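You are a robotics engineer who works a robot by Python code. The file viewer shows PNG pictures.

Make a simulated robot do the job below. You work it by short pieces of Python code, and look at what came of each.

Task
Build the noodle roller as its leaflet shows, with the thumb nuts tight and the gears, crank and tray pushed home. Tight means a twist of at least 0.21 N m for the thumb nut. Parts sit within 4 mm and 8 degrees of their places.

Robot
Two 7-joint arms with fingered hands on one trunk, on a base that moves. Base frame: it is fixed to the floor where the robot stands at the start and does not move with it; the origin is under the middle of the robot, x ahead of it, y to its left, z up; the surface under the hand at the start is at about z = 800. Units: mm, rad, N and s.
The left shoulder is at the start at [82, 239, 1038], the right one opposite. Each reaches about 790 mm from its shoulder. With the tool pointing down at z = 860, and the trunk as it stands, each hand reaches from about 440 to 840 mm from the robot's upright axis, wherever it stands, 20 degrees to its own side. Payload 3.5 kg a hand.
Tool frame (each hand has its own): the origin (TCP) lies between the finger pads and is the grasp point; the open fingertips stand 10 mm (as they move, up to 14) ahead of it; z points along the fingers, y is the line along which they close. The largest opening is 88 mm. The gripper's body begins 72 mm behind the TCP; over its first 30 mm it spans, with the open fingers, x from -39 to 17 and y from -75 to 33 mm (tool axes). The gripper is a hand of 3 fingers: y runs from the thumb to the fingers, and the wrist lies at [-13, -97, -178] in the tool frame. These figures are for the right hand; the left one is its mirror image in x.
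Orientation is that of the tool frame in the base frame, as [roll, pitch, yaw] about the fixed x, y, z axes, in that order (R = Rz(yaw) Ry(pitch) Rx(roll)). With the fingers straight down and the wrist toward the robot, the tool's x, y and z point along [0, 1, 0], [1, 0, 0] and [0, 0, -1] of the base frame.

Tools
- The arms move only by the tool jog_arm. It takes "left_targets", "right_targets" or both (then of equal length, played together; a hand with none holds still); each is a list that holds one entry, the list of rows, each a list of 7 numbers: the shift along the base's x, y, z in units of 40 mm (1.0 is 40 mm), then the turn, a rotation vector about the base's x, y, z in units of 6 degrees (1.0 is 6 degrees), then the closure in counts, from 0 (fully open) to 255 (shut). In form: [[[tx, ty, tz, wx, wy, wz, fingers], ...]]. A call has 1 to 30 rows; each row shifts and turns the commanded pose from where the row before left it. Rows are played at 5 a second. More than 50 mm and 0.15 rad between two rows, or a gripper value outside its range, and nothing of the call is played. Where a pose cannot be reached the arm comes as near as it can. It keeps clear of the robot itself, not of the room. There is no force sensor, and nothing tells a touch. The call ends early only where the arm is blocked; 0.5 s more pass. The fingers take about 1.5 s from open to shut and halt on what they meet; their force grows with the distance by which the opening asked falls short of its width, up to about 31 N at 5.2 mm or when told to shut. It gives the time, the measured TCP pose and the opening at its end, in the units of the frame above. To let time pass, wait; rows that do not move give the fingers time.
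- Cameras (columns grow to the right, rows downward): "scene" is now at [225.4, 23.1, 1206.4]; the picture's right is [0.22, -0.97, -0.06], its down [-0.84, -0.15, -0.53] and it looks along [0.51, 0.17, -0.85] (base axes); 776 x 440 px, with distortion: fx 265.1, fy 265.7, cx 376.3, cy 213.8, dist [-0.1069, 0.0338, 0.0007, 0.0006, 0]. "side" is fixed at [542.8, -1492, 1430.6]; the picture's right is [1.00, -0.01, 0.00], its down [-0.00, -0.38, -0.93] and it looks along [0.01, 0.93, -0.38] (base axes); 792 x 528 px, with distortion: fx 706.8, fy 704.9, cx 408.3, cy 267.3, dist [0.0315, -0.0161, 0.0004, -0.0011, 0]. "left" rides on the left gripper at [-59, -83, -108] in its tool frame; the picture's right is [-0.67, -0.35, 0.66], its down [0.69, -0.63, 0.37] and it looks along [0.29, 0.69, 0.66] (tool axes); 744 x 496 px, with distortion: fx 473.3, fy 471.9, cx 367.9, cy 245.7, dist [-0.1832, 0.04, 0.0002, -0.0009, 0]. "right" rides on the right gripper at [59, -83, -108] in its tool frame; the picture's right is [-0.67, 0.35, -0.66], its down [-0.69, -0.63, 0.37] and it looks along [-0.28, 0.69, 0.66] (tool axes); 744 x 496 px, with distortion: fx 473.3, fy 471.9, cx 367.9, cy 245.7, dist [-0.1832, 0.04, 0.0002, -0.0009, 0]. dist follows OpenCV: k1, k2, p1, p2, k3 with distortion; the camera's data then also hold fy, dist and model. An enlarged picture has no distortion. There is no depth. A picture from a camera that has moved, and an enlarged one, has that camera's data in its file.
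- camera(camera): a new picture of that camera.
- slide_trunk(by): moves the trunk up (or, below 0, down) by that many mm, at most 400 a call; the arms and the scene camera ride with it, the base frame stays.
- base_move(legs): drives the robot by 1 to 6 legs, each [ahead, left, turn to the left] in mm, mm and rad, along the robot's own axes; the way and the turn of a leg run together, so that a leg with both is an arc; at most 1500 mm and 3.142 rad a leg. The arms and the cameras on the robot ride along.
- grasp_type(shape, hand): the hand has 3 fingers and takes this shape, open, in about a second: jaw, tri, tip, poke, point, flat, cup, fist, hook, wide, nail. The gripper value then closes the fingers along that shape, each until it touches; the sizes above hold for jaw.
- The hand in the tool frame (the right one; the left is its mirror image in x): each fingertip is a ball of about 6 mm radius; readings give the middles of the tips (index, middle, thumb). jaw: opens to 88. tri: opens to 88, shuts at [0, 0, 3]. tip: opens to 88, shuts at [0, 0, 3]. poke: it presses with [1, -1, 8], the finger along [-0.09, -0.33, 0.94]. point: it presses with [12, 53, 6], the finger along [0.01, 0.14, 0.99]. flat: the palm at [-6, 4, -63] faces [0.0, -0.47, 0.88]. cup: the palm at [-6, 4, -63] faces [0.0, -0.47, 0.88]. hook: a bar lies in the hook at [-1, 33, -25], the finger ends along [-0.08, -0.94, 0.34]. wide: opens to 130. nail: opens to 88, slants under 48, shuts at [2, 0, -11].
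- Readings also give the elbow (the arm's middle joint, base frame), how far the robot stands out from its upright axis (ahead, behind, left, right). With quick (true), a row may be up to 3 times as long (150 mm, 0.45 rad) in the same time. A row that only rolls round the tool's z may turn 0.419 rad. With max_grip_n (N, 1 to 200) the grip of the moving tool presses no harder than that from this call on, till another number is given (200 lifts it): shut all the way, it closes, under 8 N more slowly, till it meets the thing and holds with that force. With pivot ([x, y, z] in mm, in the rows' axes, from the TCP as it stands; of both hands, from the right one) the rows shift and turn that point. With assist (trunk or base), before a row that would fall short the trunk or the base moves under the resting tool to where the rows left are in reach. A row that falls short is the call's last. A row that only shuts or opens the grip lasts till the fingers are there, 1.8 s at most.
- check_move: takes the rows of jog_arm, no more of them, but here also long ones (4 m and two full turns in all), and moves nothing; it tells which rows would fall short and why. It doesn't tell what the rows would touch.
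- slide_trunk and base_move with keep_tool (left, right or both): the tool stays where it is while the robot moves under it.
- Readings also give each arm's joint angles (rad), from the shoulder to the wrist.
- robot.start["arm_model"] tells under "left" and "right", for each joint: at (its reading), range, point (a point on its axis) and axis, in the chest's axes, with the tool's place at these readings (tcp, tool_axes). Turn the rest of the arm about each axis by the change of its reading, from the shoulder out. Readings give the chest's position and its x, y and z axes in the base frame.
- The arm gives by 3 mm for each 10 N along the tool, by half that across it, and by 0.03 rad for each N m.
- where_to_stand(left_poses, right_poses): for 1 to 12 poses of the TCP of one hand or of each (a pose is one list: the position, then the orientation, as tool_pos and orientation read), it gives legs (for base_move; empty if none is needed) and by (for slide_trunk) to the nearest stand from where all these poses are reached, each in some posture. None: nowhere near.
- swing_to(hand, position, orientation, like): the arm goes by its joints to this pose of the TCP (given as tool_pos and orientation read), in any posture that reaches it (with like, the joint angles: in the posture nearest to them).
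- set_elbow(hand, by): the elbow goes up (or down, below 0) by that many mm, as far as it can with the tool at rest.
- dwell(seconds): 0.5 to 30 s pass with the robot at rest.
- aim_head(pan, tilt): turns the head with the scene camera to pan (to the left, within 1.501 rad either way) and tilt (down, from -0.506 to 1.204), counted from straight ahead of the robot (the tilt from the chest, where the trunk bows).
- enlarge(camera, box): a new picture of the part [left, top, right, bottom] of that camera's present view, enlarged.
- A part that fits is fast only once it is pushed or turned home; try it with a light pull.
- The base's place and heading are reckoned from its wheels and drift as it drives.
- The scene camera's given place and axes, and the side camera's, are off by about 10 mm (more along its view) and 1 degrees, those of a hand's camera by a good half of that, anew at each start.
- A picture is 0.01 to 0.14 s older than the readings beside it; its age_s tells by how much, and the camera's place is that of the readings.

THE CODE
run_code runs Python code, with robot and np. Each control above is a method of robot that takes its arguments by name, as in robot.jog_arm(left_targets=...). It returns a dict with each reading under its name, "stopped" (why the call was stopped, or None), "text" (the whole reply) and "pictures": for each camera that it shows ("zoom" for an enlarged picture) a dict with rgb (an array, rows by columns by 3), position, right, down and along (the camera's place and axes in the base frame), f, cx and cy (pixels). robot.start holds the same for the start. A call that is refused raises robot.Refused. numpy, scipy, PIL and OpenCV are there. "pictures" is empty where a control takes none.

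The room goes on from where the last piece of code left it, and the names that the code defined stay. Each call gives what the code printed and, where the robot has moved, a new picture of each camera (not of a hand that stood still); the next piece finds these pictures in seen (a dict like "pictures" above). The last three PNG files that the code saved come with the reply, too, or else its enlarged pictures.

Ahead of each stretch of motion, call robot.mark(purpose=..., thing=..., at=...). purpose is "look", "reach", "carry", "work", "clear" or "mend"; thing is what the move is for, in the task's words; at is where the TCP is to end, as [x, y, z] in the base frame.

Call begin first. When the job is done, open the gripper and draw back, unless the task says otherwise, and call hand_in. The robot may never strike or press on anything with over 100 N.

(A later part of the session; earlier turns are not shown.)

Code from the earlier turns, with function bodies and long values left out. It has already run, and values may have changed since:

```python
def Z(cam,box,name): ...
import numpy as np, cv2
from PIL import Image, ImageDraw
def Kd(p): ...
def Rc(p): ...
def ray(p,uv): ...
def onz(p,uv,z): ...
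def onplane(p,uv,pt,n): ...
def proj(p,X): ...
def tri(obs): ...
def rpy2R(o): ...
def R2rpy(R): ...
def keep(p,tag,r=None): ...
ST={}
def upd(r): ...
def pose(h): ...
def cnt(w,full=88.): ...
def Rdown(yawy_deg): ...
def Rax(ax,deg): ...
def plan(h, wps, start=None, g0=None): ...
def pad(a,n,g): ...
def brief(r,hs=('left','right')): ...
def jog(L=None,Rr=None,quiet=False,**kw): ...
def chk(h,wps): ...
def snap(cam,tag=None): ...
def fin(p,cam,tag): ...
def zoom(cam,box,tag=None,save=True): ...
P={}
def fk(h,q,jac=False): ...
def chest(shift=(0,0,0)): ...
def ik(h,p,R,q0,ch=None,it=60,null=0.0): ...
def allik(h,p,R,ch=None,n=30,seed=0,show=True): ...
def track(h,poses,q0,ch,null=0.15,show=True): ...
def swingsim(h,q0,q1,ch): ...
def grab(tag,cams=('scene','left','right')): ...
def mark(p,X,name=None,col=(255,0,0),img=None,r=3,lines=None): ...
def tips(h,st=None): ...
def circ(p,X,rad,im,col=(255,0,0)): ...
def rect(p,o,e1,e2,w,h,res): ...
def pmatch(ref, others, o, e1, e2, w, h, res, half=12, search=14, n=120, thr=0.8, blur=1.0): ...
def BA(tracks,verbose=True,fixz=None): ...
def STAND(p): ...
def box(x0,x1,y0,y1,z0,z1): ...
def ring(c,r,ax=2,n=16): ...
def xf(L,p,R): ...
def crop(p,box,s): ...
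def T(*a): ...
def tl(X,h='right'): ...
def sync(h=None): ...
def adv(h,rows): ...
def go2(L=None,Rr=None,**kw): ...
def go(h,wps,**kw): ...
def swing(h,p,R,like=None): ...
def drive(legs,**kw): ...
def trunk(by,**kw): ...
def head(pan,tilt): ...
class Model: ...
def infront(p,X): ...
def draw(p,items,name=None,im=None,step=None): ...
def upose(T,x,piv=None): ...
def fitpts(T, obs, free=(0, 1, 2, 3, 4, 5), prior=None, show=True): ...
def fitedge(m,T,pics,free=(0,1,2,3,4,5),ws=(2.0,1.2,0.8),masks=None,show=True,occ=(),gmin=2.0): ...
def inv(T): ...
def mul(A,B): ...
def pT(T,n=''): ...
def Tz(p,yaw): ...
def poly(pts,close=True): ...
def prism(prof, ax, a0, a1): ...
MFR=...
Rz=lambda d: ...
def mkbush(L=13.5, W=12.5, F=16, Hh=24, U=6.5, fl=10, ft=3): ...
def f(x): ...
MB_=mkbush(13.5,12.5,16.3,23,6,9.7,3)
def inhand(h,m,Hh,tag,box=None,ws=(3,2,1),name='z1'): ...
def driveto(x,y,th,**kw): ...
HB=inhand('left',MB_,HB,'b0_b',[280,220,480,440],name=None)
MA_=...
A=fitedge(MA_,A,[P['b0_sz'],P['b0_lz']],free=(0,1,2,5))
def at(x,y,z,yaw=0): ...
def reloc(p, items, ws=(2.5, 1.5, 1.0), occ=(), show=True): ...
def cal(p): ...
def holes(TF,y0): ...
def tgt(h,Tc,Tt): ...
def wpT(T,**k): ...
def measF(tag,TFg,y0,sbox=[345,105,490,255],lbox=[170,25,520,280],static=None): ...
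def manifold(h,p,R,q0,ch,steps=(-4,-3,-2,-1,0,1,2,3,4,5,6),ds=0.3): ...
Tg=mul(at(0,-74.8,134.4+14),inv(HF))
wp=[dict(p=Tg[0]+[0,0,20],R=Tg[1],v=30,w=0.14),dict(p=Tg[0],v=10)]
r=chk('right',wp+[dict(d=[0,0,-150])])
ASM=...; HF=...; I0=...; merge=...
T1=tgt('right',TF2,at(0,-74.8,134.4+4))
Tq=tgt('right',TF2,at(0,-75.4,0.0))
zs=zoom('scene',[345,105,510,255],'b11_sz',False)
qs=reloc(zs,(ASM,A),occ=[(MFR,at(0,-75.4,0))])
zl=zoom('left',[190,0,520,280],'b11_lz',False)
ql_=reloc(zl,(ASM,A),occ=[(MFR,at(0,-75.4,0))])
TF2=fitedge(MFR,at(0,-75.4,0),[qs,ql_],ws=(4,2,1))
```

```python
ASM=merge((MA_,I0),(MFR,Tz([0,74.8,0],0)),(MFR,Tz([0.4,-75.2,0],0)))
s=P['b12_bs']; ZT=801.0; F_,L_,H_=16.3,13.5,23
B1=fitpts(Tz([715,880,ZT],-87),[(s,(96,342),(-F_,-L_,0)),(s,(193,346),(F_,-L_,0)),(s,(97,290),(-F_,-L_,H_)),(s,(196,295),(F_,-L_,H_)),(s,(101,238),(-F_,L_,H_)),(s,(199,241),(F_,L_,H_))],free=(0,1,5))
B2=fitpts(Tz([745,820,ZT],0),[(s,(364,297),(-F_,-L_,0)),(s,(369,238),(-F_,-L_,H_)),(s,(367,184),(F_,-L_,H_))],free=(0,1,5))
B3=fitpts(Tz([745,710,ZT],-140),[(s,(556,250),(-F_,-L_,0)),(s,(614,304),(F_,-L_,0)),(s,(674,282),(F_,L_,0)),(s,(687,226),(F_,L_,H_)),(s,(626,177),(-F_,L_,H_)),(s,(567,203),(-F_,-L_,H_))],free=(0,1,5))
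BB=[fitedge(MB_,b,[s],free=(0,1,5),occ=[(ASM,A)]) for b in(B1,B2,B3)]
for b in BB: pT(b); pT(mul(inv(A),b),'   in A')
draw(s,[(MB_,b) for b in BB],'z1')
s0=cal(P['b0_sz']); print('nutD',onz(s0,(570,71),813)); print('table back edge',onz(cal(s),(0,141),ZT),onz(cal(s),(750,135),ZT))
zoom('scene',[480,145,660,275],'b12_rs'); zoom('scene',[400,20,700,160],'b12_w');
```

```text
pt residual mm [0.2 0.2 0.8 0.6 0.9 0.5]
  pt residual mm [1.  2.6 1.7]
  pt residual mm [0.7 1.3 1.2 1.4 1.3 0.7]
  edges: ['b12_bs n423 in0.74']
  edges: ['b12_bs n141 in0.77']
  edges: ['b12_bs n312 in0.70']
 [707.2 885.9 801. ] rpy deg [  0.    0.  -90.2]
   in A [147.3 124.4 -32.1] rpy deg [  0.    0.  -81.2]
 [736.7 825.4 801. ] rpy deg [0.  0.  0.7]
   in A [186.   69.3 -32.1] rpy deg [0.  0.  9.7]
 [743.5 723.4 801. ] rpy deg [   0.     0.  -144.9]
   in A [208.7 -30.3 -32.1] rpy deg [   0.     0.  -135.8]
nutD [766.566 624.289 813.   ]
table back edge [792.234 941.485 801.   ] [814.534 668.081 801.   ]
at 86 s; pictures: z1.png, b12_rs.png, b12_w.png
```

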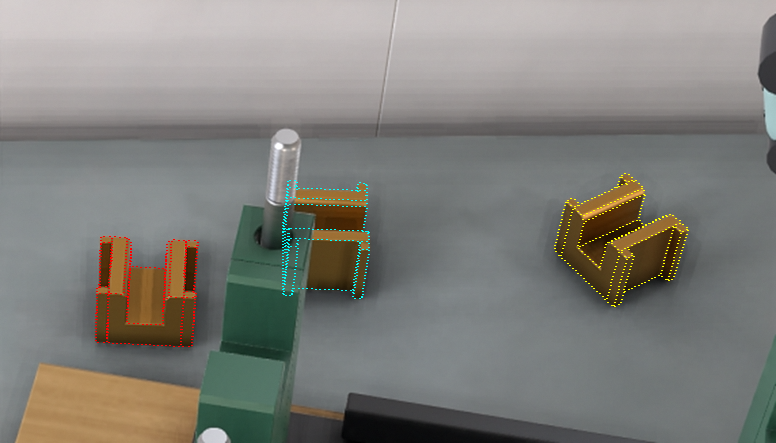

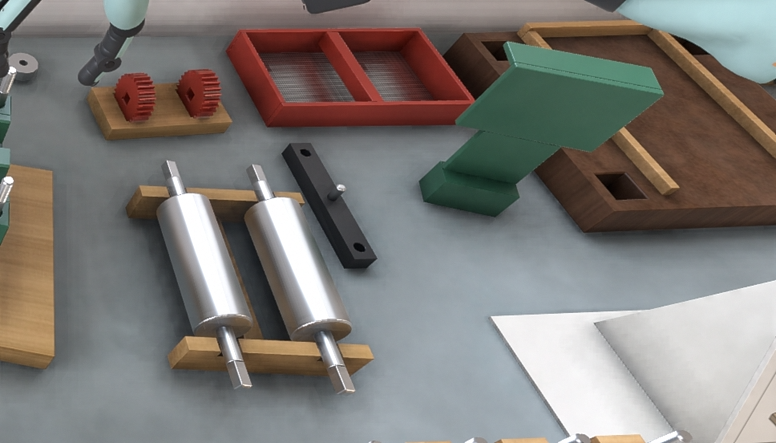

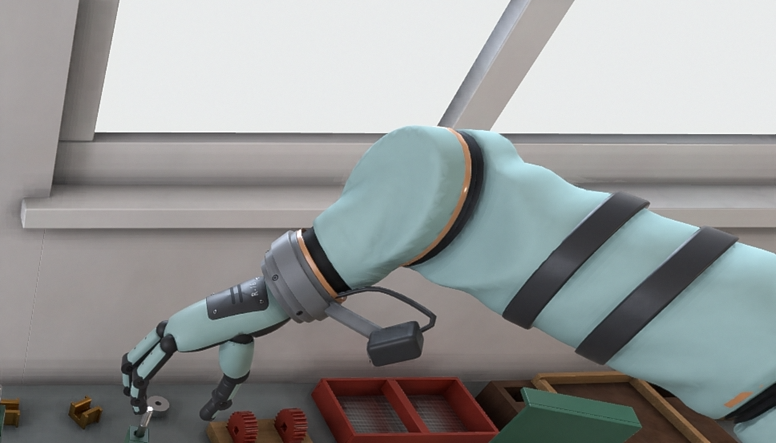

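```python
src7 = r'''
def caps(a,ra,b,rb,step=None):
    a=np.array(a,float);b=np.array(b,float); n=int(np.linalg.norm(b-a)/(step or 0.6*min(ra,rb)))+2; t=np.linspace(0,1,n)[:,None]
    return np.c_[a+t*(b-a),ra+t*(rb-ra)]
_HC={}
def handS(h,shape,w):
    key=(h,shape,round(w))
    if key in _HC: return _HC[key]
    hh=w/2+5.5; S=[];N=[]
    def ch(n,*pts):
        for (a,ra),(b,rb) in zip(pts[:-1],pts[1:]): c=caps(a,ra,b,rb); S.append(c); N.extend([n]*len(c))
    ix=0 if shape!='jaw' else 4.5
    ch('itip',((ix,hh,2.5),6.3),((ix,31.5+(hh-26.5)*.85,-8.6),7))
    ch('index',((ix,31.5+(hh-26.5)*.85,-8.6),7),((ix*.6+2,34+(hh-26.5)*.5,-28.5),8),((6,22,-68),9))
    if shape=='jaw':
        ch('mtip',((-9,hh,3),6.3),((-9,36+(hh-26.5)*.75,-6),7)); ch('middle',((-9,36+(hh-26.5)*.75,-6),7),((-10,45+(hh-26.5)*.35,-28),8),((-12,26,-70),9))
    else: ch('middle',((-6.5,-3,-42),6.3),((-8,8,-29),7),((-10,30,-32),8),((-12,26,-70),9))
    ch('ttip',((0,-hh,1.7),6.3),((0,-hh-7,-16.7),8))
    ch('thumb',((0,-hh-7,-16.7),8),((0,-hh*.5-22,-45),10),((0,-hh*.2-22,-65),15),((0,-22,-88),14))
    ch('palm',((4,18,-76),12),((-2,-35,-105),17)); ch('palm',((-12,22,-78),12),((-18,-35,-108),17))
    ax=np.array([0,.6,.8]); u=np.array([1.,0,0]); v=np.cross(ax,u); c0=np.array([-13,-63.7,-133.9])
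    for d in(20,4):
        for t in np.linspace(0,2*np.pi,16,endpoint=False): S.append(np.r_[c0+ax*d+29*(np.cos(t)*u+np.sin(t)*v),10][None]); N.append('ring')
    ch('wrist',(c0-ax*18,36),(c0-ax*62,43))
    al=np.array([-.28,.69,.66]); cc=np.array([59,-83,-108.])-al*13
    ch('cam',(cc,22),(cc,22)); ch('camarm',(cc,9),((18,-66,-122),9)); ch('cable',(cc+[4,-14,-16],5),((38,-92,-152),5),((15,-80,-150),5))
    S=np.vstack(S)
    if h=='left': S[:,0]*=-1
    _HC[key]=(S,np.array(N)); return _HC[key]
def armS(h,T,shape,w,q=None,ch=None):
    S,N=handS(h,shape,w); W=np.c_[S[:,:3]@T[1].T+T[0],S[:,3]]
    if q is not None:
        p,R,pts=fk(h,q); pts=[ch[1]@x+ch[0] for x in pts]; wr=T[0]+T[1]@np.array([-13 if h=='right' else 13,-97,-178.])
        f=caps(wr,42,pts[3],52); u=caps(pts[3],56,pts[1],60); W=np.vstack([W,f,u]); N=np.r_[N,['forearm']*len(f),['upper']*len(u)]
    return W,N
def sdbox(X,T,b):
    L=(X-T[0])@T[1]; b=np.array(b,float); c=(b[0::2]+b[1::2])/2; e=(b[1::2]-b[0::2])/2; d=np.abs(L-c)-e
    return np.linalg.norm(np.maximum(d,0),axis=1)+np.minimum(d.max(1),0)
def sdcyl(X,T,cy):
    ax,c,r,a0,a1=cy; L=(X-T[0])@T[1]; i=[(ax+1)%3,(ax+2)%3]
    d=np.c_[np.linalg.norm(L[:,i]-np.array(c,float)[i],axis=1)-r,np.abs(L[:,ax]-(a0+a1)/2)-(a1-a0)/2]
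    return np.linalg.norm(np.maximum(d,0),axis=1)+np.minimum(d.max(1),0)
def clear(W,N,env,skip=(),top=3):
    res=[]
    for name,(m,T) in env.items():
        d=np.full(len(W),1e3)
        for b in m.boxes: d=np.minimum(d,sdbox(W[:,:3],T,b)-W[:,3])
        for c in m.cyls: d=np.minimum(d,sdcyl(W[:,:3],T,c)-W[:,3])
        for nn,parts in skip:
            if nn==name or nn=='*': d[np.isin(N,parts)]=1e3
        i=d.argmin(); res.append((round(float(d[i]),1),name,str(N[i])))
    return sorted(res)[:top]
def chestat(x,y,th,tr):
    cx=np.interp(tr,[-125,0,150,330],[100,57,-3,-30]); cz=np.interp(tr,[-125,0,150,330],[905,1038,1198,1385]); pit=np.interp(tr,[-125,0,150,330],[26,16.5,5.1,0]); Rh=Rax([0,0,1],np.degrees(th))
    return np.array([x,y,0])+Rh@np.array([cx,0,cz]),Rh@Rax([0,1,0],pit)
def drawS(p,W,name,im=None):
    p=cal(p); im=im or Image.fromarray(p['rgb']).copy()
    for s in W[infront(p,W[:,:3])]: circ(p,s[:3],s[3],im)
    im.save(name+'.png')
'''
open('lib7.py','w').write(src7); exec(src7)
W,N=armS('right',pose('right'),'jaw',43,ST['right_joint angles'],chest()); drawS(zoom('scene',[440,30,680,190],None),W[::2],'z1')
W2,N=armS('left',pose('left'),'tip',22,ST['left_joint angles'],chest()); drawS(zoom('scene',[0,0,250,190],None),W2[::2],'z2')
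drawS(zoom('side',[330,20,450,140],None),W[::2],'z3')
```

```text
at 86 s; pictures: z1.png, z2.png, z3.png
```

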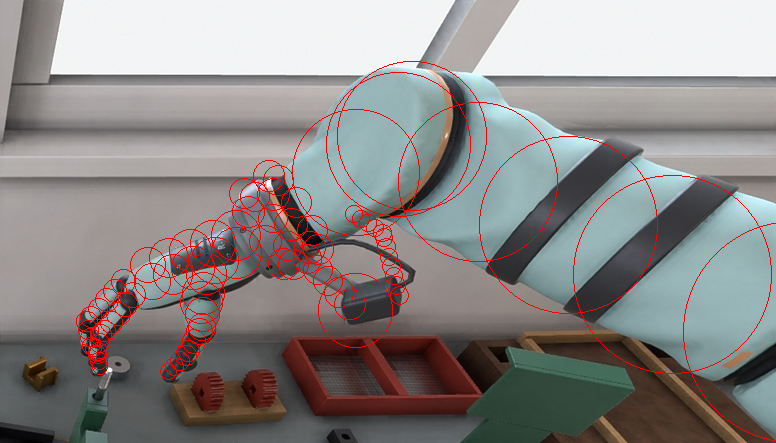

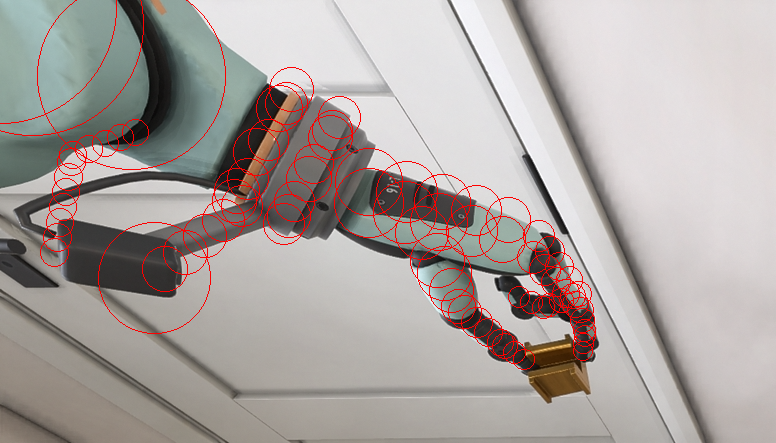

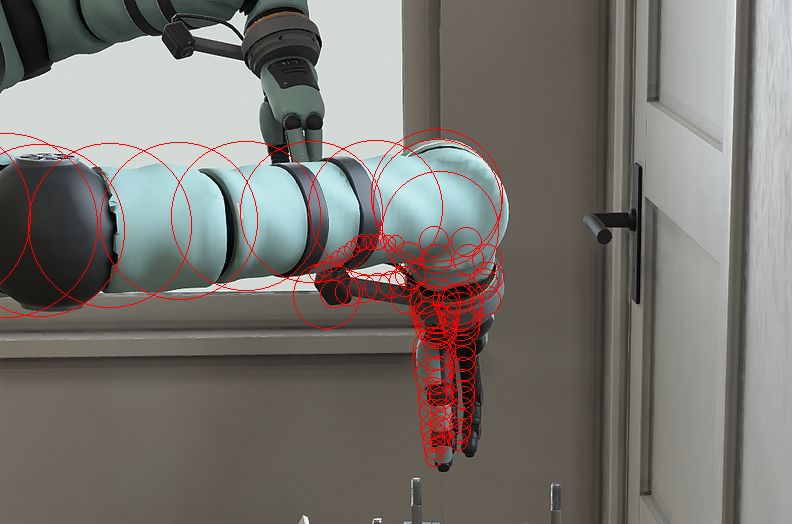

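```python
src7=src7.replace("""al=np.array([-.28,.69,.66]); cc=np.array([59,-83,-108.])-al*13
    ch('cam',(cc,22),(cc,22)); ch('camarm',(cc,9),((18,-66,-122),9)); ch('cable',(cc+[4,-14,-16],5),((38,-92,-152),5),((15,-80,-150),5))""",
"""al=np.array([-.28,.69,.66]); cc=np.array([59,-83,-108.])-al*8
    ch('cam',(cc,16),(cc-al*24,16)); ch('camarm',(cc-al*4,7),((18,-66,-122),7)); ch('cable',(cc-al*40,4),((45,-90,-148),4),((15,-70,-135),4))""")
open('lib7.py','w').write(src7); exec(src7)
print('sill',tri([(cal(P['b12_w']),(22,227)),(cal(P['b0_side']),(485,113))]),tri([(cal(P['b12_w']),(22,200)),(cal(P['b0_side']),(485,107))]))
rs=cal(P['b12_rs'])
print('gears',onz(rs,(135,97),840),onz(rs,(200,92),840),'stand',[onz(rs,u,815).round() for u in[(105,128),(232,120),(89,88)]])
print('roller ends',[onz(rs,u,842).round() for u in[(170,163),(244,385),(255,168),(346,389)]])
print('posts',[onz(cal(P['b0_scene']),u,950).round() for u in[(568,278),(597,276),(626,274),(655,273)]])
TW=Tz([803,810,0],4.0)
ENV={'asm':(ASM,A),'table':(Model([(-575,0,-1800,225,700,801)]),TW),'wall':(Model([(2,200,-2500,1500,0,2500)]),TW),'sill':(Model([(-45,10,-1500,30,1005,1045)]),TW),
     'B1':(MB_,BB[0]),'B2':(MB_,BB[1]),'B3':(MB_,BB[2]),'nutD':(Model(cyls=[(2,(0,0,0),15,0,12)]),Tz([767,624,801],0)),
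     'gears':(Model([(-28,28,-55,55,0,62)]),Tz([715,478,801],4)),'rollers':(Model([(-105,105,-62,62,0,64)]),Tz([515,468,801],4)),
     'posts':(Model([(-25,25,-150,150,0,155)]),Tz([305,430,801],4)),'spindle':(Model([(-25,25,-60,25,0,125)]),Tz([300,650,801],4)),
     'leaflet':(Model([(-8,8,-215,215,0,310)]),(np.array([326,57,798.]),Rax([0,0,1],5)@Rax([0,1,0],30.5))),'tray':(Model([(-65,65,-85,85,0,26)]),Tz([315,865,801],4))}
```

```text
sill (array([ 805.135,  830.459, 1027.596]), [2.0, 2.0]) (array([ 806.794,  833.092, 1050.808]), [2.8, 2.8])
gears [696.818 537.149 840.   ] [707.728 473.76  840.   ] stand [array([679., 559., 815.]), array([698., 434., 815.]), array([733., 564., 815.])]
roller ends [array([614., 526., 842.]), array([401., 525., 842.]), array([613., 452., 842.]), array([403., 452., 842.])]
posts [array([310., 539., 950.]), array([315., 479., 950.]), array([322., 418., 950.]), array([327., 358., 950.])]
at 86 s; pictures: none, as the robot has not moved
```

```python
ENV['wall']=(Model([(32,200,-2500,1500,0,2500)]),TW); ENV['sill']=(Model([(-3,50,-1500,30,1025,1053)]),TW)
def Gb(sx,sy,lean,z=11,skew=0):
    # TCP pose in the bushing frame; tool y along sy*part y; lean>0: wrist leans to the tool's +x
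    R=Rdown(90*sy); R=Rax(R[:,1],-lean)@R; R=Rax(R[:,0],skew)@R
    return np.array([sx*10,0,z])-2.3*R[:,2],R
G=Gb(1,1,20); print(-G[1][:,2],Rdown(90)[:,0])
QL=[[1.4,0.4,-1.2,1.4,1.3,-1.2,0.8],[1.4,0.8,-1.1,1.4,-1.6,1.2,2.0],[1.8,0.3,-1.7,1.4,-2.3,0.9,-2.2]]
def evalpose(h,T,ch,shape,w,env,skip=(),seeds=QL,show=False):
    out=[]
    for k,q0 in enumerate(seeds):
        q,e,m,el=ik(h,T[0],T[1],q0,ch,it=36,null=0.25)
        if e>1: out.append((k,None,-e,None)); continue
        W,N=armS(h,T,shape,w,q,ch); out.append((k,q,m,clear(W,N,env,skip)))
    if show:
        for k,q,m,c in out: print('    ',k,None if q is None else q.round(2),'m %.2f'%m,c)
    return out
tipskip=[('table',['itip','ttip','index','mtip'])]
for nm,b in zip(('B1','B2','B3'),BB):
    env={k:v for k,v in ENV.items() if k!=nm}
    for sy in(1,-1):
      for lean in(-35,-25,-15,0,15,25,35):
        o=[]
        for sx in(1,-1):
            T=mul(b,Gb(sx,sy,lean)); W,N=armS('left',T,'tip',41); o.append((sx,clear(W,N,env,tipskip,1)[0]))
        wr=T[0]+T[1]@[13,-97,-178]
        if wr[0]<700 and max(o[0][1][0],o[1][1][0])>3: print(nm,'sy',sy,'lean',lean,'wrist',wr.round(),o)
for nm,(x,y) in dict(FL=(-22.75,74.8),BL=(22.75,74.8)).items():
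    for lean in(-35,-25,-15,0,15,25,35):
        o=[]
        for sx in(1,-1):
            T=mul(at(x,y,76.6),Gb(sx,-1,lean)); W,N=armS('left',T,'tip',36); o.append((sx,clear(W,N,{'asm':ENV['asm']},[('asm',['itip','ttip'])],1)[0]))
        print(nm,lean,o)
```

```text
[-0.342  0.     0.94 ] [-1.  0.  0.]
B1 sy 1 lean -35 wrist [610. 803. 967.] [(1, (3.6, 'asm', 'ring')), (-1, (-8.9, 'asm', 'wrist'))]
B1 sy 1 lean 25 wrist [611. 984. 970.] [(1, (-2.5, 'asm', 'cam')), (-1, (9.6, 'asm', 'ttip'))]
B1 sy 1 lean 35 wrist [ 611. 1010.  952.] [(1, (11.7, 'asm', 'thumb')), (-1, (8.8, 'asm', 'ttip'))]
B2 sy 1 lean 15 wrist [669. 728. 983.] [(1, (16.4, 'B1', 'middle')), (-1, (5.9, 'B1', 'index'))]
B2 sy 1 lean 25 wrist [640. 727. 970.] [(1, (12.7, 'B1', 'middle')), (-1, (5.6, 'B1', 'index'))]
B2 sy -1 lean -35 wrist [633. 921. 967.] [(1, (9.4, 'B1', 'thumb')), (-1, (4.1, 'B1', 'ttip'))]
B2 sy -1 lean -25 wrist [661. 922. 981.] [(1, (12.9, 'B1', 'thumb')), (-1, (4.5, 'B1', 'ttip'))]
B2 sy -1 lean -15 wrist [691. 922. 990.] [(1, (16.3, 'B1', 'ttip')), (-1, (5.0, 'B1', 'ttip'))]
B3 sy 1 lean -35 wrist [620. 755. 967.] [(1, (-5.8, 'asm', 'cam')), (-1, (8.7, 'asm', 'cam'))]
B3 sy 1 lean -25 wrist [643. 771. 981.] [(1, (2.6, 'asm', 'cam')), (-1, (18.3, 'asm', 'cam'))]
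B3 sy 1 lean -15 wrist [668. 789. 990.] [(1, (15.0, 'asm', 'cam')), (-1, (21.4, 'table', 'thumb'))]
FL -35 [(1, (9.2, 'asm', 'palm')), (-1, (-7.4, 'asm', 'middle'))]
FL -25 [(1, (13.4, 'asm', 'index')), (-1, (-1.4, 'asm', 'middle'))]
FL -15 [(1, (12.8, 'asm', 'index')), (-1, (6.0, 'asm', 'middle'))]
FL 0 [(1, (11.9, 'asm', 'middle')), (-1, (12.2, 'asm', 'index'))]
FL 15 [(1, (8.8, 'asm', 'middle')), (-1, (10.3, 'asm', 'middle'))]
FL 25 [(1, (5.6, 'asm', 'middle')), (-1, (5.8, 'asm', 'middle'))]
FL 35 [(1, (1.9, 'asm', 'middle')), (-1, (1.7, 'asm', 'middle'))]
BL -35 [(1, (14.1, 'asm', 'index')), (-1, (10.8, 'asm', 'middle'))]
BL -25 [(1, (13.4, 'asm', 'index')), (-1, (12.0, 'asm', 'index'))]
BL -15 [(1, (12.1, 'asm', 'middle')), (-1, (12.0, 'asm', 'index'))]
BL 0 [(1, (3.6, 'asm', 'middle')), (-1, (12.2, 'asm', 'index'))]
BL 15 [(1, (-6.5, 'asm', 'middle')), (-1, (10.3, 'asm', 'middle'))]
BL 25 [(1, (-8.4, 'asm', 'middle')), (-1, (5.8, 'asm', 'middle'))]
BL 35 [(1, (-3.9, 'asm', 'middle')), (-1, (0.6, 'asm', 'middle'))]
at 86 s; pictures: none, as the robot has not moved
```

```python
s=cal(P['b12_scene']); print('edge',onz(s,(314,344),ZT),onz(s,(690,327),ZT))
poses={'heldFR':mul(at(-22.75,-75.2,76.6),Gb(1,-1,12)),'heldFL':mul(at(-22.75,74.8,76.6),Gb(1,-1,12)),
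 'B1':mul(BB[0],Gb(-1,1,23)),'B1_FL':mul(at(-22.75,74.8,76.6),Gb(1,-1,26)),'B1_FR':mul(at(-22.75,-75.2,76.6),Gb(1,-1,26)),
 'B2':mul(BB[1],Gb(1,-1,-28)),'B2_BL':mul(at(22.75,74.8,76.6),Gb(1,-1,-25)),
 'B3':mul(BB[2],Gb(-1,1,-25)),'B3_BR':mul(at(22.75,-75.2,76.6),Gb(1,-1,-22))}
for y,tr in [(871,150),(750,150),(871,0),(750,0),(650,0),(650,-60),(750,-60)]:
    ch=chestat(-8+(871-y)*0.06,y,0.056,tr); o=[]
    for k,T in poses.items():
        env={kk:v for kk,v in ENV.items() if kk!=k and not(kk=='B1' and k=='B2')}
        r=evalpose('left',T,ch,'tip',38,env,[('table',['itip','ttip','index','thumb']),('asm',['itip','ttip'])],seeds=QL[:2])
        o.append(k+':'+'|'.join(('%.2f/%.0f'%(m,c[0][0]) if q is not None else 'x%.0f'%-m) for _,q,m,c in r))
    print(y,tr,'  '.join(o))
```

```text
edge [ 203.531 1011.622  801.   ] [271.593 171.967 801.   ]
871 150 heldFR:x57|x43  heldFL:x17|x17  B1:x115|x183  B1_FL:x56|x57  B1_FR:x93|x76  B2:x206|x174  B2_BL:0.74/14|0.82/14  B3:x226|x265  B3_BR:0.27/14|0.32/14
750 150 heldFR:0.43/10|0.44/10  heldFL:0.55/10|0.55/10  B1:x63|x59  B1_FL:x34|x37  B1_FR:x32|x37  B2:x140|x114  B2_BL:0.96/14|1.11/14  B3:x176|x196  B3_BR:0.73/14|0.81/14
871 0 heldFR:0.37/10|0.51/10  heldFL:0.45/10|0.96/10  B1:0.86/10|x85  B1_FL:0.31/5|0.61/5  B1_FR:x22|x24  B2:x35|x28  B2_BL:1.00/14|0.95/14  B3:x87|x95  B3_BR:0.62/14|0.72/14
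750 0 heldFR:0.48/10|0.96/10  heldFL:0.23/10|1.15/10  B1:1.15/10|x41  B1_FL:x9|0.86/5  B1_FR:0.30/5|0.83/5  B2:0.57/35|0.58/35  B2_BL:0.80/14|0.85/14  B3:0.41/-19|0.41/-11  B3_BR:0.96/14|0.82/14
650 0 heldFR:0.32/10|1.10/10  heldFL:0.06/10|1.02/10  B1:1.17/10|x2  B1_FL:x72|0.73/5  B1_FR:0.09/5|1.03/5  B2:0.70/28|0.70/35  B2_BL:0.62/14|0.85/14  B3:0.88/-34|0.40/-20  B3_BR:0.79/14|0.78/14
650 -60 heldFR:0.18/10|1.00/10  heldFL:x33|0.91/10  B1:1.14/10|x6  B1_FL:x146|0.65/5  B1_FR:x16|0.96/5  B2:0.94/35|0.96/35  B2_BL:0.50/14|0.81/14  B3:1.00/-35|0.35/-32  B3_BR:0.74/14|0.74/14
750 -60 heldFR:0.36/10|0.93/10  heldFL:0.09/10|0.99/10  B1:1.12/10|x54  B1_FL:x54|0.81/5  B1_FR:0.16/5|0.90/5  B2:0.87/35|0.88/35  B2_BL:0.70/14|0.81/14  B3:0.70/-34|0.30/-26  B3_BR:0.90/14|0.79/14
at 86 s; pictures: none, as the robot has not moved
```

```python
s0c=cal(P['s0_scene']); sdc=cal(P['s0_side'])
for z in(740,760,780,800,820): print(z,'scene front',onz(s0c,(390,378),z).round(),onz(s0c,(325,378),z).round(),onz(s0c,(450,398),z).round(),' side',onz(sdc,(266,273),z).round(),onz(sdc,(252,305),z).round(),onz(sdc,(38,299),z).round(),onz(sdc,(150,316),z).round())
ch=chestat(0,750,0.07,-20); T=poses['B3']; env={k:v for k,v in ENV.items() if k!='B3'}
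def manifold2(h,T,q0,ch,shape,w,env,skip,n=8,ds=0.3):
    q,e,m,el=ik(h,T[0],T[1],q0,ch,null=0.2); out={0:(q,e,m,el)}
    for sg in(1,-1):
        qq=q.copy(); prev=None
        for k in range(1,n+1):
            nv=np.linalg.svd(fk(h,qq,True)[3])[2][-1]
            if prev is None: nv*=np.sign((ch[1]@fk(h,qq+0.01*nv)[2][3])[2]-(ch[1]@fk(h,qq)[2][3])[2])*sg
            else: nv*=np.sign(nv@prev)
            prev=nv; o=ik(h,T[0],T[1],qq+ds*nv,ch); qq=o[0]; out[sg*k]=o
    for k in sorted(out):
        q,e,m,el=out[k]
        if e<2 and m>0.05: W,N=armS(h,T,shape,w,q,ch); print('   ',q.round(2),'m %.2f'%m,el.round(0),clear(W,N,env,skip,2))
sk=[('table',['itip','ttip','index','thumb']),('asm',['itip','ttip'])]
for y,tr,lean in[(750,-20,-25),(750,-20,-15),(700,0,-20)]:
    print(y,tr,lean); manifold2('left',mul(BB[2],Gb(-1,1,lean)),QL[0],chestat(0,y,0.07,tr),'tip',38,env,sk,n=6)
```

```text
740 scene front [217.  31. 740.] [195. 130. 740.] [209. -63. 740.]  side [192. 176. 740.] [194. -14. 740.] [-308.   23.  740.] [-19. -69. 740.]
760 scene front [218.  31. 760.] [196. 126. 760.] [210. -59. 760.]  side [202. 128. 760.] [204. -57. 760.] [-283.  -20.  760.] [  -3. -110.  760.]
780 scene front [218.  31. 780.] [197. 121. 780.] [211. -55. 780.]  side [212.  81. 780.] [214. -99. 780.] [-259.  -64.  780.] [  13. -151.  780.]
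800 scene front [219.  31. 800.] [199. 117. 800.] [212. -51. 800.]  side [222.  33. 800.] [ 224. -141.  800.] [-234. -107.  800.] [  29. -192.  800.]
820 scene front [219.  31. 820.] [200. 113. 820.] [212. -47. 820.]  side [232. -15. 820.] [ 235. -184.  820.] [-209. -150.  820.] [  46. -232.  820.]
750 -20 -25
    [ 1.66 -0.17  0.34  0.56  0.24 -1.21 -0.45] m 0.23 [376. 871. 948.] [(-10.5, 'asm', 'forearm'), (35.7, 'table', 'middle')]
    [ 1.65 -0.12  0.12  0.56  0.42 -1.21 -0.38] m 0.29 [380. 882. 947.] [(-17.4, 'asm', 'forearm'), (35.7, 'table', 'middle')]
    [ 1.65 -0.05 -0.1   0.56  0.6  -1.19 -0.31] m 0.35 [385. 893. 949.] [(-24.3, 'asm', 'forearm'), (35.7, 'table', 'middle')]
    [ 1.66  0.01 -0.33  0.56  0.77 -1.16 -0.24] m 0.41 [389. 903. 954.] [(-30.9, 'asm', 'forearm'), (35.7, 'table', 'middle')]
    [ 1.68  0.07 -0.55  0.56  0.95 -1.12 -0.19] m 0.47 [394. 913. 961.] [(-36.5, 'asm', 'forearm'), (35.7, 'table', 'middle')]
    [ 1.72  0.12 -0.77  0.56  1.12 -1.07 -0.14] m 0.52 [398. 920. 971.] [(-37.1, 'asm', 'forearm'), (35.7, 'table', 'middle')]
    [ 1.77  0.16 -1.    0.57  1.3  -1.   -0.11] m 0.53 [401. 926. 983.] [(-31.9, 'asm', 'forearm'), (35.7, 'table', 'middle')]
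    [ 1.83  0.19 -1.22  0.57  1.48 -0.93 -0.09] m 0.53 [403. 928. 996.] [(-24.6, 'asm', 'forearm'), (35.7, 'table', 'middle')]
    [ 1.89  0.21 -1.43  0.57  1.66 -0.85 -0.09] m 0.54 [ 404.  927. 1009.] [(-17.0, 'asm', 'forearm'), (35.7, 'table', 'middle')]
    [ 1.94  0.21 -1.64  0.57  1.84 -0.77 -0.1 ] m 0.54 [ 403.  924. 1021.] [(-9.6, 'asm', 'forearm'), (35.7, 'table', 'middle')]
    [ 2.    0.2  -1.84  0.57  2.04 -0.7  -0.14] m 0.53 [ 402.  919. 1032.] [(-3.0, 'asm', 'forearm'), (35.7, 'table', 'middle')]
    [ 2.05  0.18 -2.03  0.57  2.25 -0.63 -0.21] m 0.53 [ 400.  912. 1041.] [(2.8, 'asm', 'forearm'), (35.7, 'table', 'middle')]
    [ 2.09  0.15 -2.2   0.57  2.47 -0.58 -0.28] m 0.36 [ 398.  905. 1048.] [(7.7, 'asm', 'forearm'), (35.7, 'table', 'middle')]
750 -20 -15
700 0 -20
    [ 1.6  -0.1   0.43  0.55  0.34 -1.25 -0.56] m 0.30 [377. 847. 963.] [(-1.6, 'asm', 'forearm'), (36.1, 'table', 'middle')]
    [ 1.58 -0.05  0.21  0.55  0.52 -1.24 -0.49] m 0.35 [380. 858. 961.] [(-8.3, 'asm', 'forearm'), (36.1, 'table', 'middle')]
    [ 1.57  0.01 -0.01  0.55  0.7  -1.22 -0.42] m 0.41 [383. 870. 963.] [(-14.9, 'asm', 'forearm'), (36.1, 'table', 'middle')]
    [ 1.58  0.07 -0.24  0.55  0.87 -1.19 -0.37] m 0.47 [387. 881. 966.] [(-20.6, 'asm', 'forearm'), (36.1, 'table', 'middle')]
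    [ 1.6   0.13 -0.46  0.55  1.05 -1.14 -0.32] m 0.51 [390. 890. 973.] [(-24.5, 'asm', 'forearm'), (36.1, 'table', 'middle')]
    [ 1.63  0.19 -0.68  0.55  1.23 -1.08 -0.28] m 0.52 [394. 899. 982.] [(-24.9, 'asm', 'forearm'), (36.1, 'table', 'middle')]
    [ 1.67  0.23 -0.91  0.56  1.4  -1.01 -0.26] m 0.52 [396. 905. 992.] [(-21.7, 'asm', 'forearm'), (36.1, 'table', 'middle')]
    [ 1.72  0.26 -1.13  0.56  1.58 -0.94 -0.25] m 0.52 [ 399.  908. 1004.] [(-16.0, 'asm', 'forearm'), (36.1, 'table', 'middle')]
    [ 1.78  0.28 -1.34  0.56  1.76 -0.86 -0.26] m 0.52 [ 400.  909. 1016.] [(-9.2, 'asm', 'forearm'), (36.1, 'table', 'middle')]
    [ 1.84  0.29 -1.55  0.56  1.96 -0.79 -0.29] m 0.53 [ 401.  907. 1028.] [(-2.2, 'asm', 'forearm'), (36.1, 'table', 'middle')]
    [ 1.89  0.29 -1.75  0.56  2.16 -0.72 -0.34] m 0.53 [ 401.  903. 1039.] [(4.4, 'asm', 'forearm'), (36.1, 'table', 'middle')]
    [ 1.94  0.27 -1.94  0.56  2.37 -0.66 -0.4 ] m 0.50 [ 400.  897. 1048.] [(9.5, 'asm', 'forearm'), (36.1, 'table', 'middle')]
    [ 1.98  0.25 -2.11  0.56  2.59 -0.62 -0.48] m 0.27 [ 399.  890. 1055.] [(11.9, 'asm', 'forearm'), (36.1, 'table', 'middle')]
at 86 s; pictures: none, as the robot has not moved
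```

```python
ch=chestat(-10,780,0.08,0); poses['B2']=mul(BB[1],Gb(1,-1,-32))
for k in('heldFR','heldFL','B1','B1_FL','B1_FR','B2','B2_BL'):
    env={kk:v for kk,v in ENV.items() if kk!=k and not(kk=='B1' and k=='B2')}; print(k); evalpose('left',poses[k],ch,'tip',38,env,sk,seeds=QL[:2],show=True)
robot.mark(purpose='carry',thing='bushing',at=[float(x) for x in poses['heldFR'][0]])
r=driveto(-10,775,0.08)
def findA(tag,A0,box,ws=(8,5,3,1.5,1),cams=(),free=(0,1,2,5),name='z1',model=None):
    model=model or ASM; pics=[zoom('scene',box,tag+'_s',False)]+[snap(c,tag+'_'+c) for c in cams]
    A1=fitedge(model,A0,pics,free=free,ws=ws); pT(A1,'A'); 
    if name: draw(pics[0],[(model,A1)],name)
    return A1
def boxof(cam,X,m=10):
    p=cal(snap(cam)); uv=proj(p,X); H_,W_=p['rgb'].shape[:2]
    return [max(0,uv[:,0].min()-m),max(0,uv[:,1].min()-m),min(W_,uv[:,0].max()+m),min(H_,uv[:,1].max()+m)]
def corners(T,b): return np.array([(x,y,z) for x in b[0:2] for y in b[2:4] for z in b[4:6]],float)@T[1].T+T[0]
A_old=A; A=findA('c0',A,boxof('scene',corners(A,(-95,95,-150,150,-30,135))))
s=cal(snap('scene','c0_scene')); Image.fromarray(s['rgb']).save('z2.png')
```

```text
heldFR
     0 [ 1.69  0.24 -0.69  1.    2.31 -1.97 -0.02] m 0.55 [(9.6, 'asm', 'middle'), (124.9, 'tray', 'upper'), (141.6, 'table', 'middle')]
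     1 [ 1.92  0.4  -1.25  1.01 -1.39  1.58  1.9 ] m 0.80 [(9.6, 'asm', 'middle'), (141.6, 'table', 'middle'), (160.4, 'rollers', 'itip')]
heldFL
     0 [ 1.6   0.59 -0.74  1.14  2.57 -2.09 -0.11] m 0.29 [(9.6, 'asm', 'middle'), (141.6, 'table', 'middle'), (170.5, 'tray', 'upper')]
     1 [ 1.84  0.74 -1.28  1.15 -1.37  1.72  1.65] m 1.11 [(9.6, 'asm', 'middle'), (141.6, 'table', 'middle'), (171.5, 'B1', 'ttip')]
B1
     0 [ 1.44  0.61 -0.88  1.1   1.37 -1.08  1.06] m 1.02 [(10.4, 'asm', 'cam'), (29.7, 'table', 'middle'), (50.5, 'B2', 'itip')]
     1 None m -47.77 None
B1_FL
     0 [ 1.68  0.45 -0.73  0.79  2.82 -2.42  0.08] m 0.05 [(5.2, 'asm', 'middle'), (132.8, 'wall', 'wrist'), (137.3, 'table', 'middle')]
     1 [ 1.9   0.58 -1.43  0.8  -1.33  2.04  1.45] m 0.76 [(5.2, 'asm', 'middle'), (132.8, 'wall', 'wrist'), (137.3, 'table', 'middle')]
B1_FR
     0 [ 1.78  0.05 -0.45  0.56  2.39 -2.31  0.08] m 0.45 [(5.2, 'asm', 'middle'), (134.1, 'sill', 'wrist'), (137.3, 'table', 'middle')]
     1 [ 1.97  0.21 -1.35  0.57 -1.33  1.93  1.64] m 0.53 [(5.2, 'asm', 'middle'), (134.1, 'sill', 'wrist'), (137.3, 'table', 'middle')]
B2
     0 [ 1.63  0.23 -0.64  0.42  1.72 -1.1  -1.29] m 0.39 [(34.2, 'asm', 'ring'), (34.8, 'table', 'middle'), (44.7, 'B3', 'index')]
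     1 [ 1.7   0.29 -1.11  0.43 -1.49  0.97  1.28] m 0.39 [(34.2, 'asm', 'ring'), (34.8, 'table', 'middle'), (44.7, 'B3', 'index')]
B2_BL
     0 [ 1.51  0.8  -0.81  1.56  2.   -1.38 -0.56] m 0.86 [(14.2, 'asm', 'index'), (136.0, 'B1', 'ttip'), (144.4, 'table', 'middle')]
     1 [ 1.7   0.92 -1.13  1.57 -1.61  1.11  1.85] m 0.94 [(14.2, 'asm', 'index'), (136.0, 'B1', 'ttip'), (144.4, 'table', 'middle')]
left p [ 388.2 1049.2 1140.9] y [ 0.435 -0.9    0.004] z [ 0.004 -0.002 -1.   ] w 17.7 q [ 1.24  1.58 -0.83  1.99  2.5  -1.35 -0.11] elb [ 118. 1297. 1270.]
right p [ 535.1  617.9 1019.9] y [ 0.122  0.992 -0.002] z [-0.005 -0.001 -1.   ] w 42.8 q [ 1.29  1.11 -1.1   1.48 -1.49  1.31  1.93] elb [ 301.  359. 1203.]
t 87.9 base [-10.0, 776.6, 0.073] chest [-12.5, 774.1, 1201.1]
  edges: ['c0_s n1035 in0.78']
A [545.  788.4 831. ] rpy deg [ 0.   0.  -8.8]
at 88 s; pictures: scene, right, left, side, z1.png, z2.png
```

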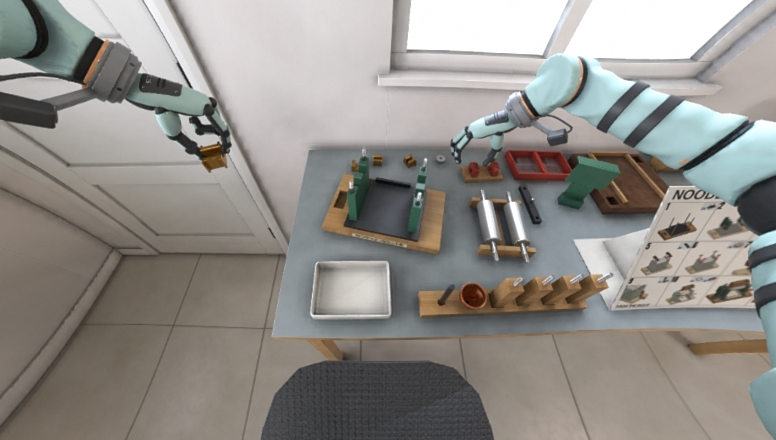

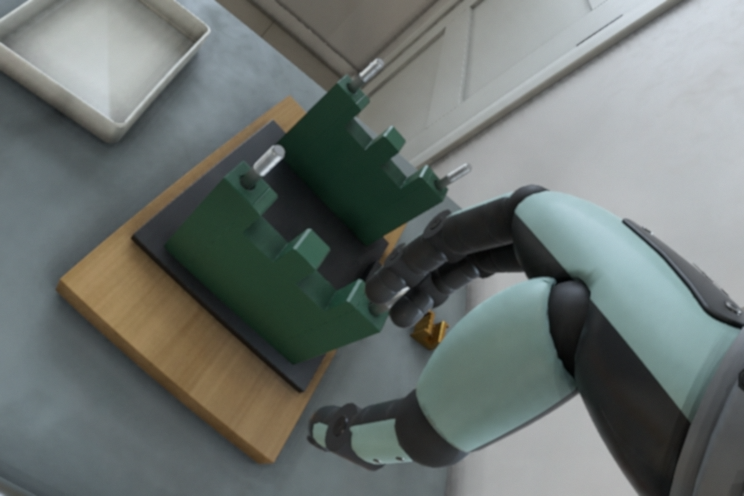

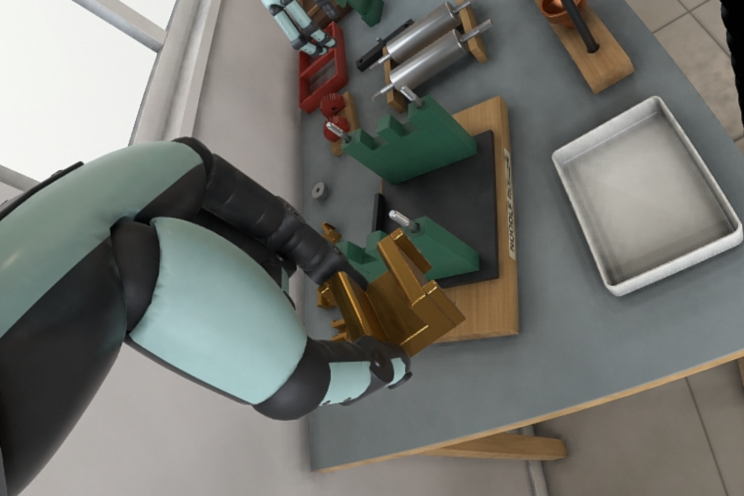

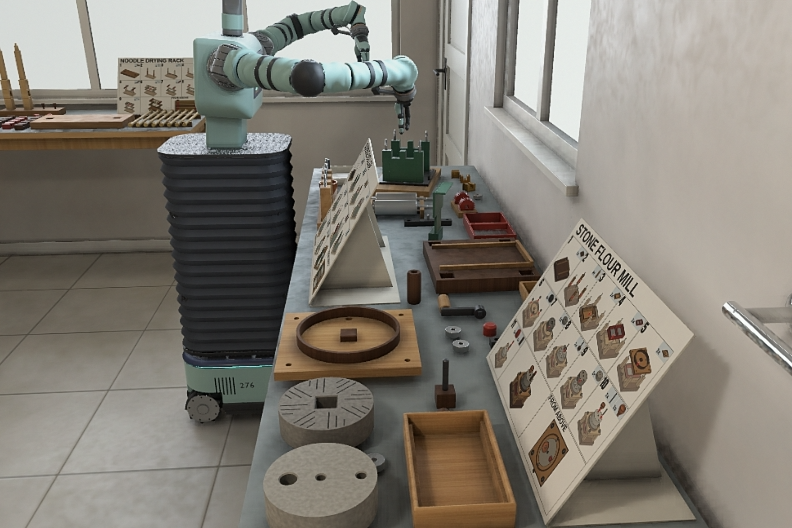

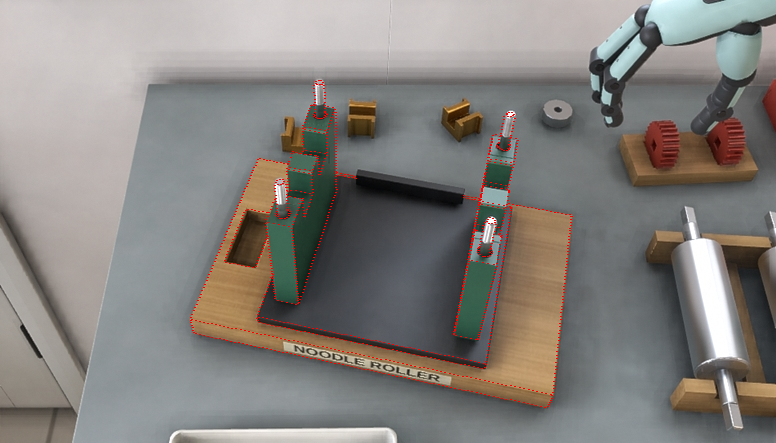

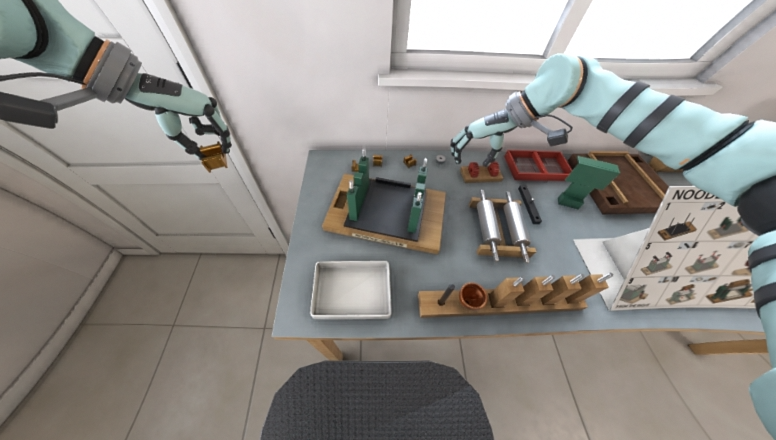

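```python
s=cal(P['c0_scene']); e0,e1_=onz(s,(273,336),799),onz(s,(700,331),799); print('edge',e0,e1_)
def moveworld(A_old,A_new):
    global BB,TW
    D=mul(A_new,inv(A_old)); D=(np.r_[D[0][:2],0],D[1])
    for k in ENV: ENV[k]=(ENV[k][0],mul(D,ENV[k][1]))
    BB=[mul(D,b) for b in BB]; ENV['asm']=(ASM,A_new)
moveworld(A_old,A)
HB=inhand('left',MB_,HB,'c0_b',[280,220,480,440],name=None)
def slot(sx,sy,dz=0,flip=180): return at(sx*22.75,74.8 if sy>0 else -75.2,76.6+dz,flip)
Tg=mul(slot(-1,1,24.4+9),inv(HB)); pT(Tg); print(Tg[1][:,1],Tg[1][:,2])
wp=[dict(p=Tg[0]+[-10,50,60],R=Tg[1],v=38),dict(p=Tg[0],v=22)]
r=chk('left',wp+[dict(d=[0,0,-35])])
if 'every row' in r['text']:
    robot.mark(purpose='carry',thing='bushing',at=[float(x) for x in Tg[0]-[0,0,33]])
    go('left',wp)
    def measB(tag,h,Hh,Ts,cams=('scene','right'),lbox=[230,170,530,450],part=None):
        part=part or MB_; Tg_=mul(pose(h),Hh); pics=[]
        for c in cams:
            bx=boxof(c,np.vstack([corners(mul(Ts,Tz([0,0,0],0)),(-70,70,-45,45,-50,70))]),4); z=zoom(c,bx,tag+'_'+c,False)
            pics.append(reloc(z,(ASM,A),occ=[(part,Tg_)],ws=(3.5,2,1),show=False))
        zo=zoom(h,lbox,tag+'_own',False); T1=fitedge(part,Tg_,[zo],ws=(3,2,1),occ=[(ASM,A)],show=False)
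        qo=reloc(zo,(ASM,A),occ=[(part,T1)],ws=(3.5,2,1),show=False); To=fitedge(part,T1,[qo],ws=(3,2,1),occ=[(ASM,A)],show=False); pT(mul(inv(Ts),To),'own cam only, rel. seat')
        T2=fitedge(part,To,pics+[qo],ws=(3,2,1),occ=[(ASM,A)]); pT(mul(inv(Ts),T2),'all, rel. seat')
        for i,q in enumerate(pics+[qo]): draw(q,[(ASM,A),(part,T2)],'z%d'%(i+1))
        return T2
    TB=measB('c1','left',HB,slot(-1,1))
```

```text
edge [ 205.638 1009.985  799.   ] [279.647  65.173 799.   ]
  edges: ['c0_b n772 in0.57']
t=87.9 in hand [-7.6 -1.1 13. ] rpy deg [ 179.2  -12.9 -179.3]
   world [ 380.9 1046.9 1127.9] rpy deg [  -0.6   13.  -154.9]
   tips in part [[-10.7, 16.6, 7.9], [-28.4, -1.8, 57.2], [-9.8, -16.0, 9.2]]
 [544.  863.4 952. ] rpy deg [179.4  12.9  -8.2]
[-0.14  -0.99   0.011] [-0.222  0.021 -0.975]
left 4 rows: left hand would fall short: row 4 (row 4: the arm is stretched; short by 35.0 mm and 0.0 rad; the last pose is in reach with the trunk moved by -100.0 mm; with assist the robot looks for a place from which the rows are in reach)
left fingertips at the last pose, as now bent (base frame): [[541.0, 848.0, 914.0], [562.0, 864.0, 963.0], [546.0, 881.0, 914.0]]
at 88 s; pictures: scene, side, 207_zoom.png
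```

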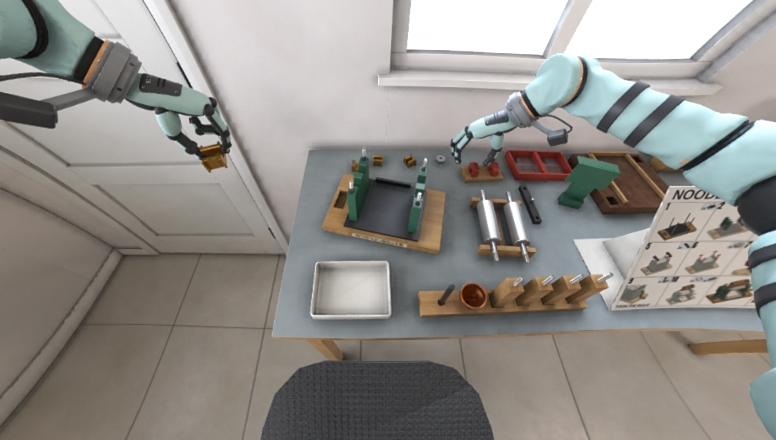

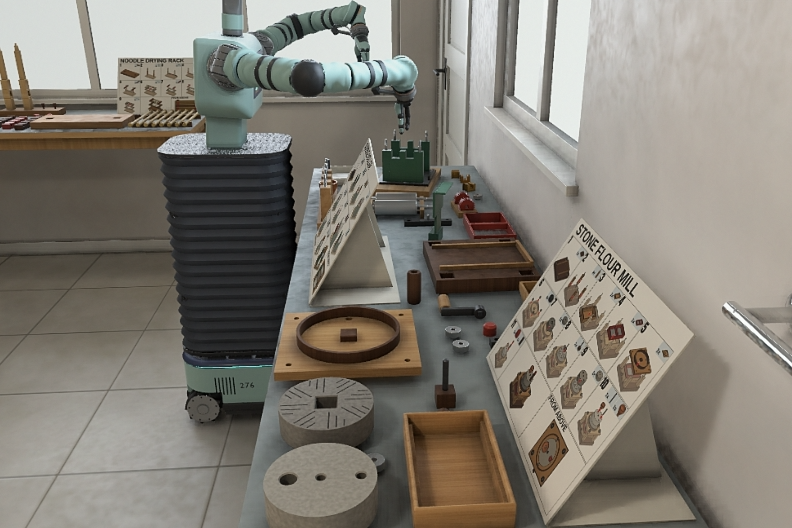

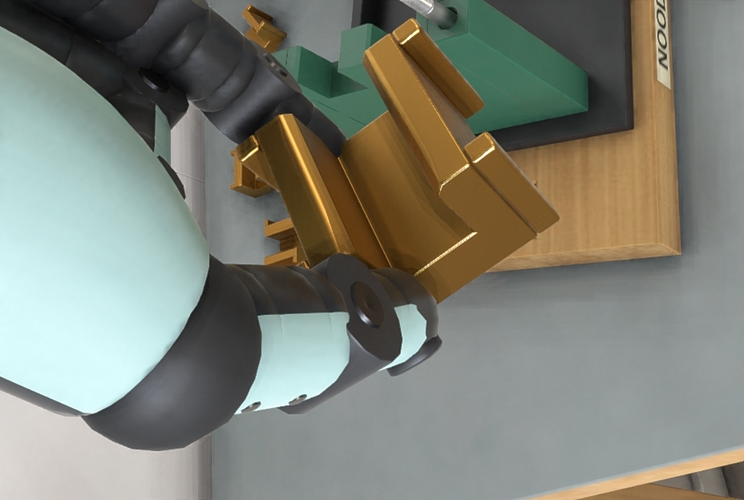

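```python
def up(T,dz): return T[0]+[0,0,dz],T[1]
poses={'heldFL':mul(slot(-1,1,0,0),Gb(1,-1,13)),'heldFR':mul(slot(-1,-1,0,0),Gb(1,-1,13)),'B1':mul(BB[0],Gb(-1,1,23)),'B1_FL':mul(slot(-1,1,0,0),Gb(1,-1,26)),'B1_FR':mul(slot(-1,-1,0,0),Gb(1,-1,26)),'B2':mul(BB[1],Gb(1,-1,-35)),'B2_BL':mul(slot(1,1,0,0),Gb(1,-1,-32))}
for tr in(80,40,0,-40):
    ch=chestat(-10,776.6,0.073,tr); print('trunk',tr)
    for k,T in poses.items():
        o=[]
        for dz in(0,70):
            for q0 in QL[:2]:
                q,e,m,el=ik('left',T[0]+[0,0,dz],T[1],q0,ch,it=36,null=0.25); o.append('q4 %.2f q5 %5.2f'%(q[3],q[4]) if e<1 else '   x%4.0f       '%e)
        print('  %-7s'%k,' | '.join(o))
```

```text
trunk 80
  heldFL  q4 0.83 q5  2.36 | q4 0.84 q5 -1.38 | q4 0.85 q5  2.51 | q4 0.86 q5 -1.36
  heldFR  q4 0.67 q5  2.13 | q4 0.67 q5 -1.39 | q4 0.69 q5  2.23 | q4 0.69 q5 -1.36
  B1      q4 0.57 q5  1.43 |    x  20        | q4 0.78 q5  1.43 |    x  24       
  B1_FL      x  12        |    x  12        |    x   5        |    x   8       
  B1_FR      x  20        |    x  24        |    x  15        |    x  21       
  B2         x  67        |    x  57        |    x  37        |    x  32       
  B2_BL   q4 1.49 q5  1.82 | q4 1.50 q5 -1.66 | q4 1.51 q5  1.90 | q4 1.51 q5 -1.62
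trunk 40
  heldFL  q4 1.00 q5  2.48 | q4 1.01 q5 -1.37 | q4 0.97 q5  2.63 | q4 0.98 q5 -1.35
  heldFR  q4 0.87 q5  2.23 | q4 0.88 q5 -1.39 | q4 0.82 q5  2.34 | q4 0.83 q5 -1.36
  B1      q4 0.90 q5  1.37 |    x  31        | q4 1.00 q5  1.44 |    x  39       
  B1_FL   q4 0.58 q5  2.64 | q4 0.58 q5 -1.37 |    x   2        | q4 0.55 q5 -1.36
  B1_FR      x   3        |    x   3        |    x   6        |    x   6       
  B2         x  23        |    x  20        | q4 0.22 q5  1.77 | q4 0.21 q5 -1.42
  B2_BL   q4 1.60 q5  1.85 | q4 1.60 q5 -1.68 | q4 1.58 q5  1.95 | q4 1.59 q5 -1.63
trunk 0
  heldFL  q4 1.12 q5  2.59 | q4 1.13 q5 -1.36 | q4 1.04 q5  2.74 | q4 1.05 q5 -1.34
  heldFR  q4 0.99 q5  2.32 | q4 1.00 q5 -1.39 | q4 0.90 q5  2.43 | q4 0.91 q5 -1.36
  B1      q4 1.11 q5  1.38 |    x  46        | q4 1.14 q5  1.48 |    x  49       
  B1_FL   q4 0.79 q5  2.82 | q4 0.80 q5 -1.33 |    x  43        | q4 0.71 q5 -1.33
  B1_FR   q4 0.58 q5  2.40 | q4 0.59 q5 -1.33 | q4 0.43 q5  2.46 | q4 0.44 q5 -1.34
  B2      q4 0.59 q5  1.70 | q4 0.60 q5 -1.52 | q4 0.68 q5  1.72 | q4 0.68 q5 -1.55
  B2_BL   q4 1.67 q5  1.90 | q4 1.68 q5 -1.69 | q4 1.62 q5  2.01 | q4 1.63 q5 -1.63
trunk -40
  heldFL  q4 1.18 q5  2.69 | q4 1.19 q5 -1.36 | q4 1.06 q5  2.84 | q4 1.07 q5 -1.35
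  heldFR  q4 1.05 q5  2.41 | q4 1.06 q5 -1.39 | q4 0.92 q5  2.52 | q4 0.93 q5 -1.37
  B1      q4 1.24 q5  1.42 |    x  56        | q4 1.23 q5  1.54 |    x  55       
  B1_FL      x  20        | q4 0.91 q5 -1.31 |    x  90        | q4 0.77 q5 -1.33
  B1_FR   q4 0.72 q5  2.55 | q4 0.73 q5 -1.31 | q4 0.52 q5  2.64 | q4 0.53 q5 -1.33
  B2      q4 0.83 q5  1.69 | q4 0.84 q5 -1.60 | q4 0.83 q5  1.72 | q4 0.84 q5 -1.60
  B2_BL   q4 1.71 q5  1.96 | q4 1.72 q5 -1.69 | q4 1.63 q5  2.08 | q4 1.63 q5 -1.62
at 88 s; pictures: none, as the robot has not moved
```

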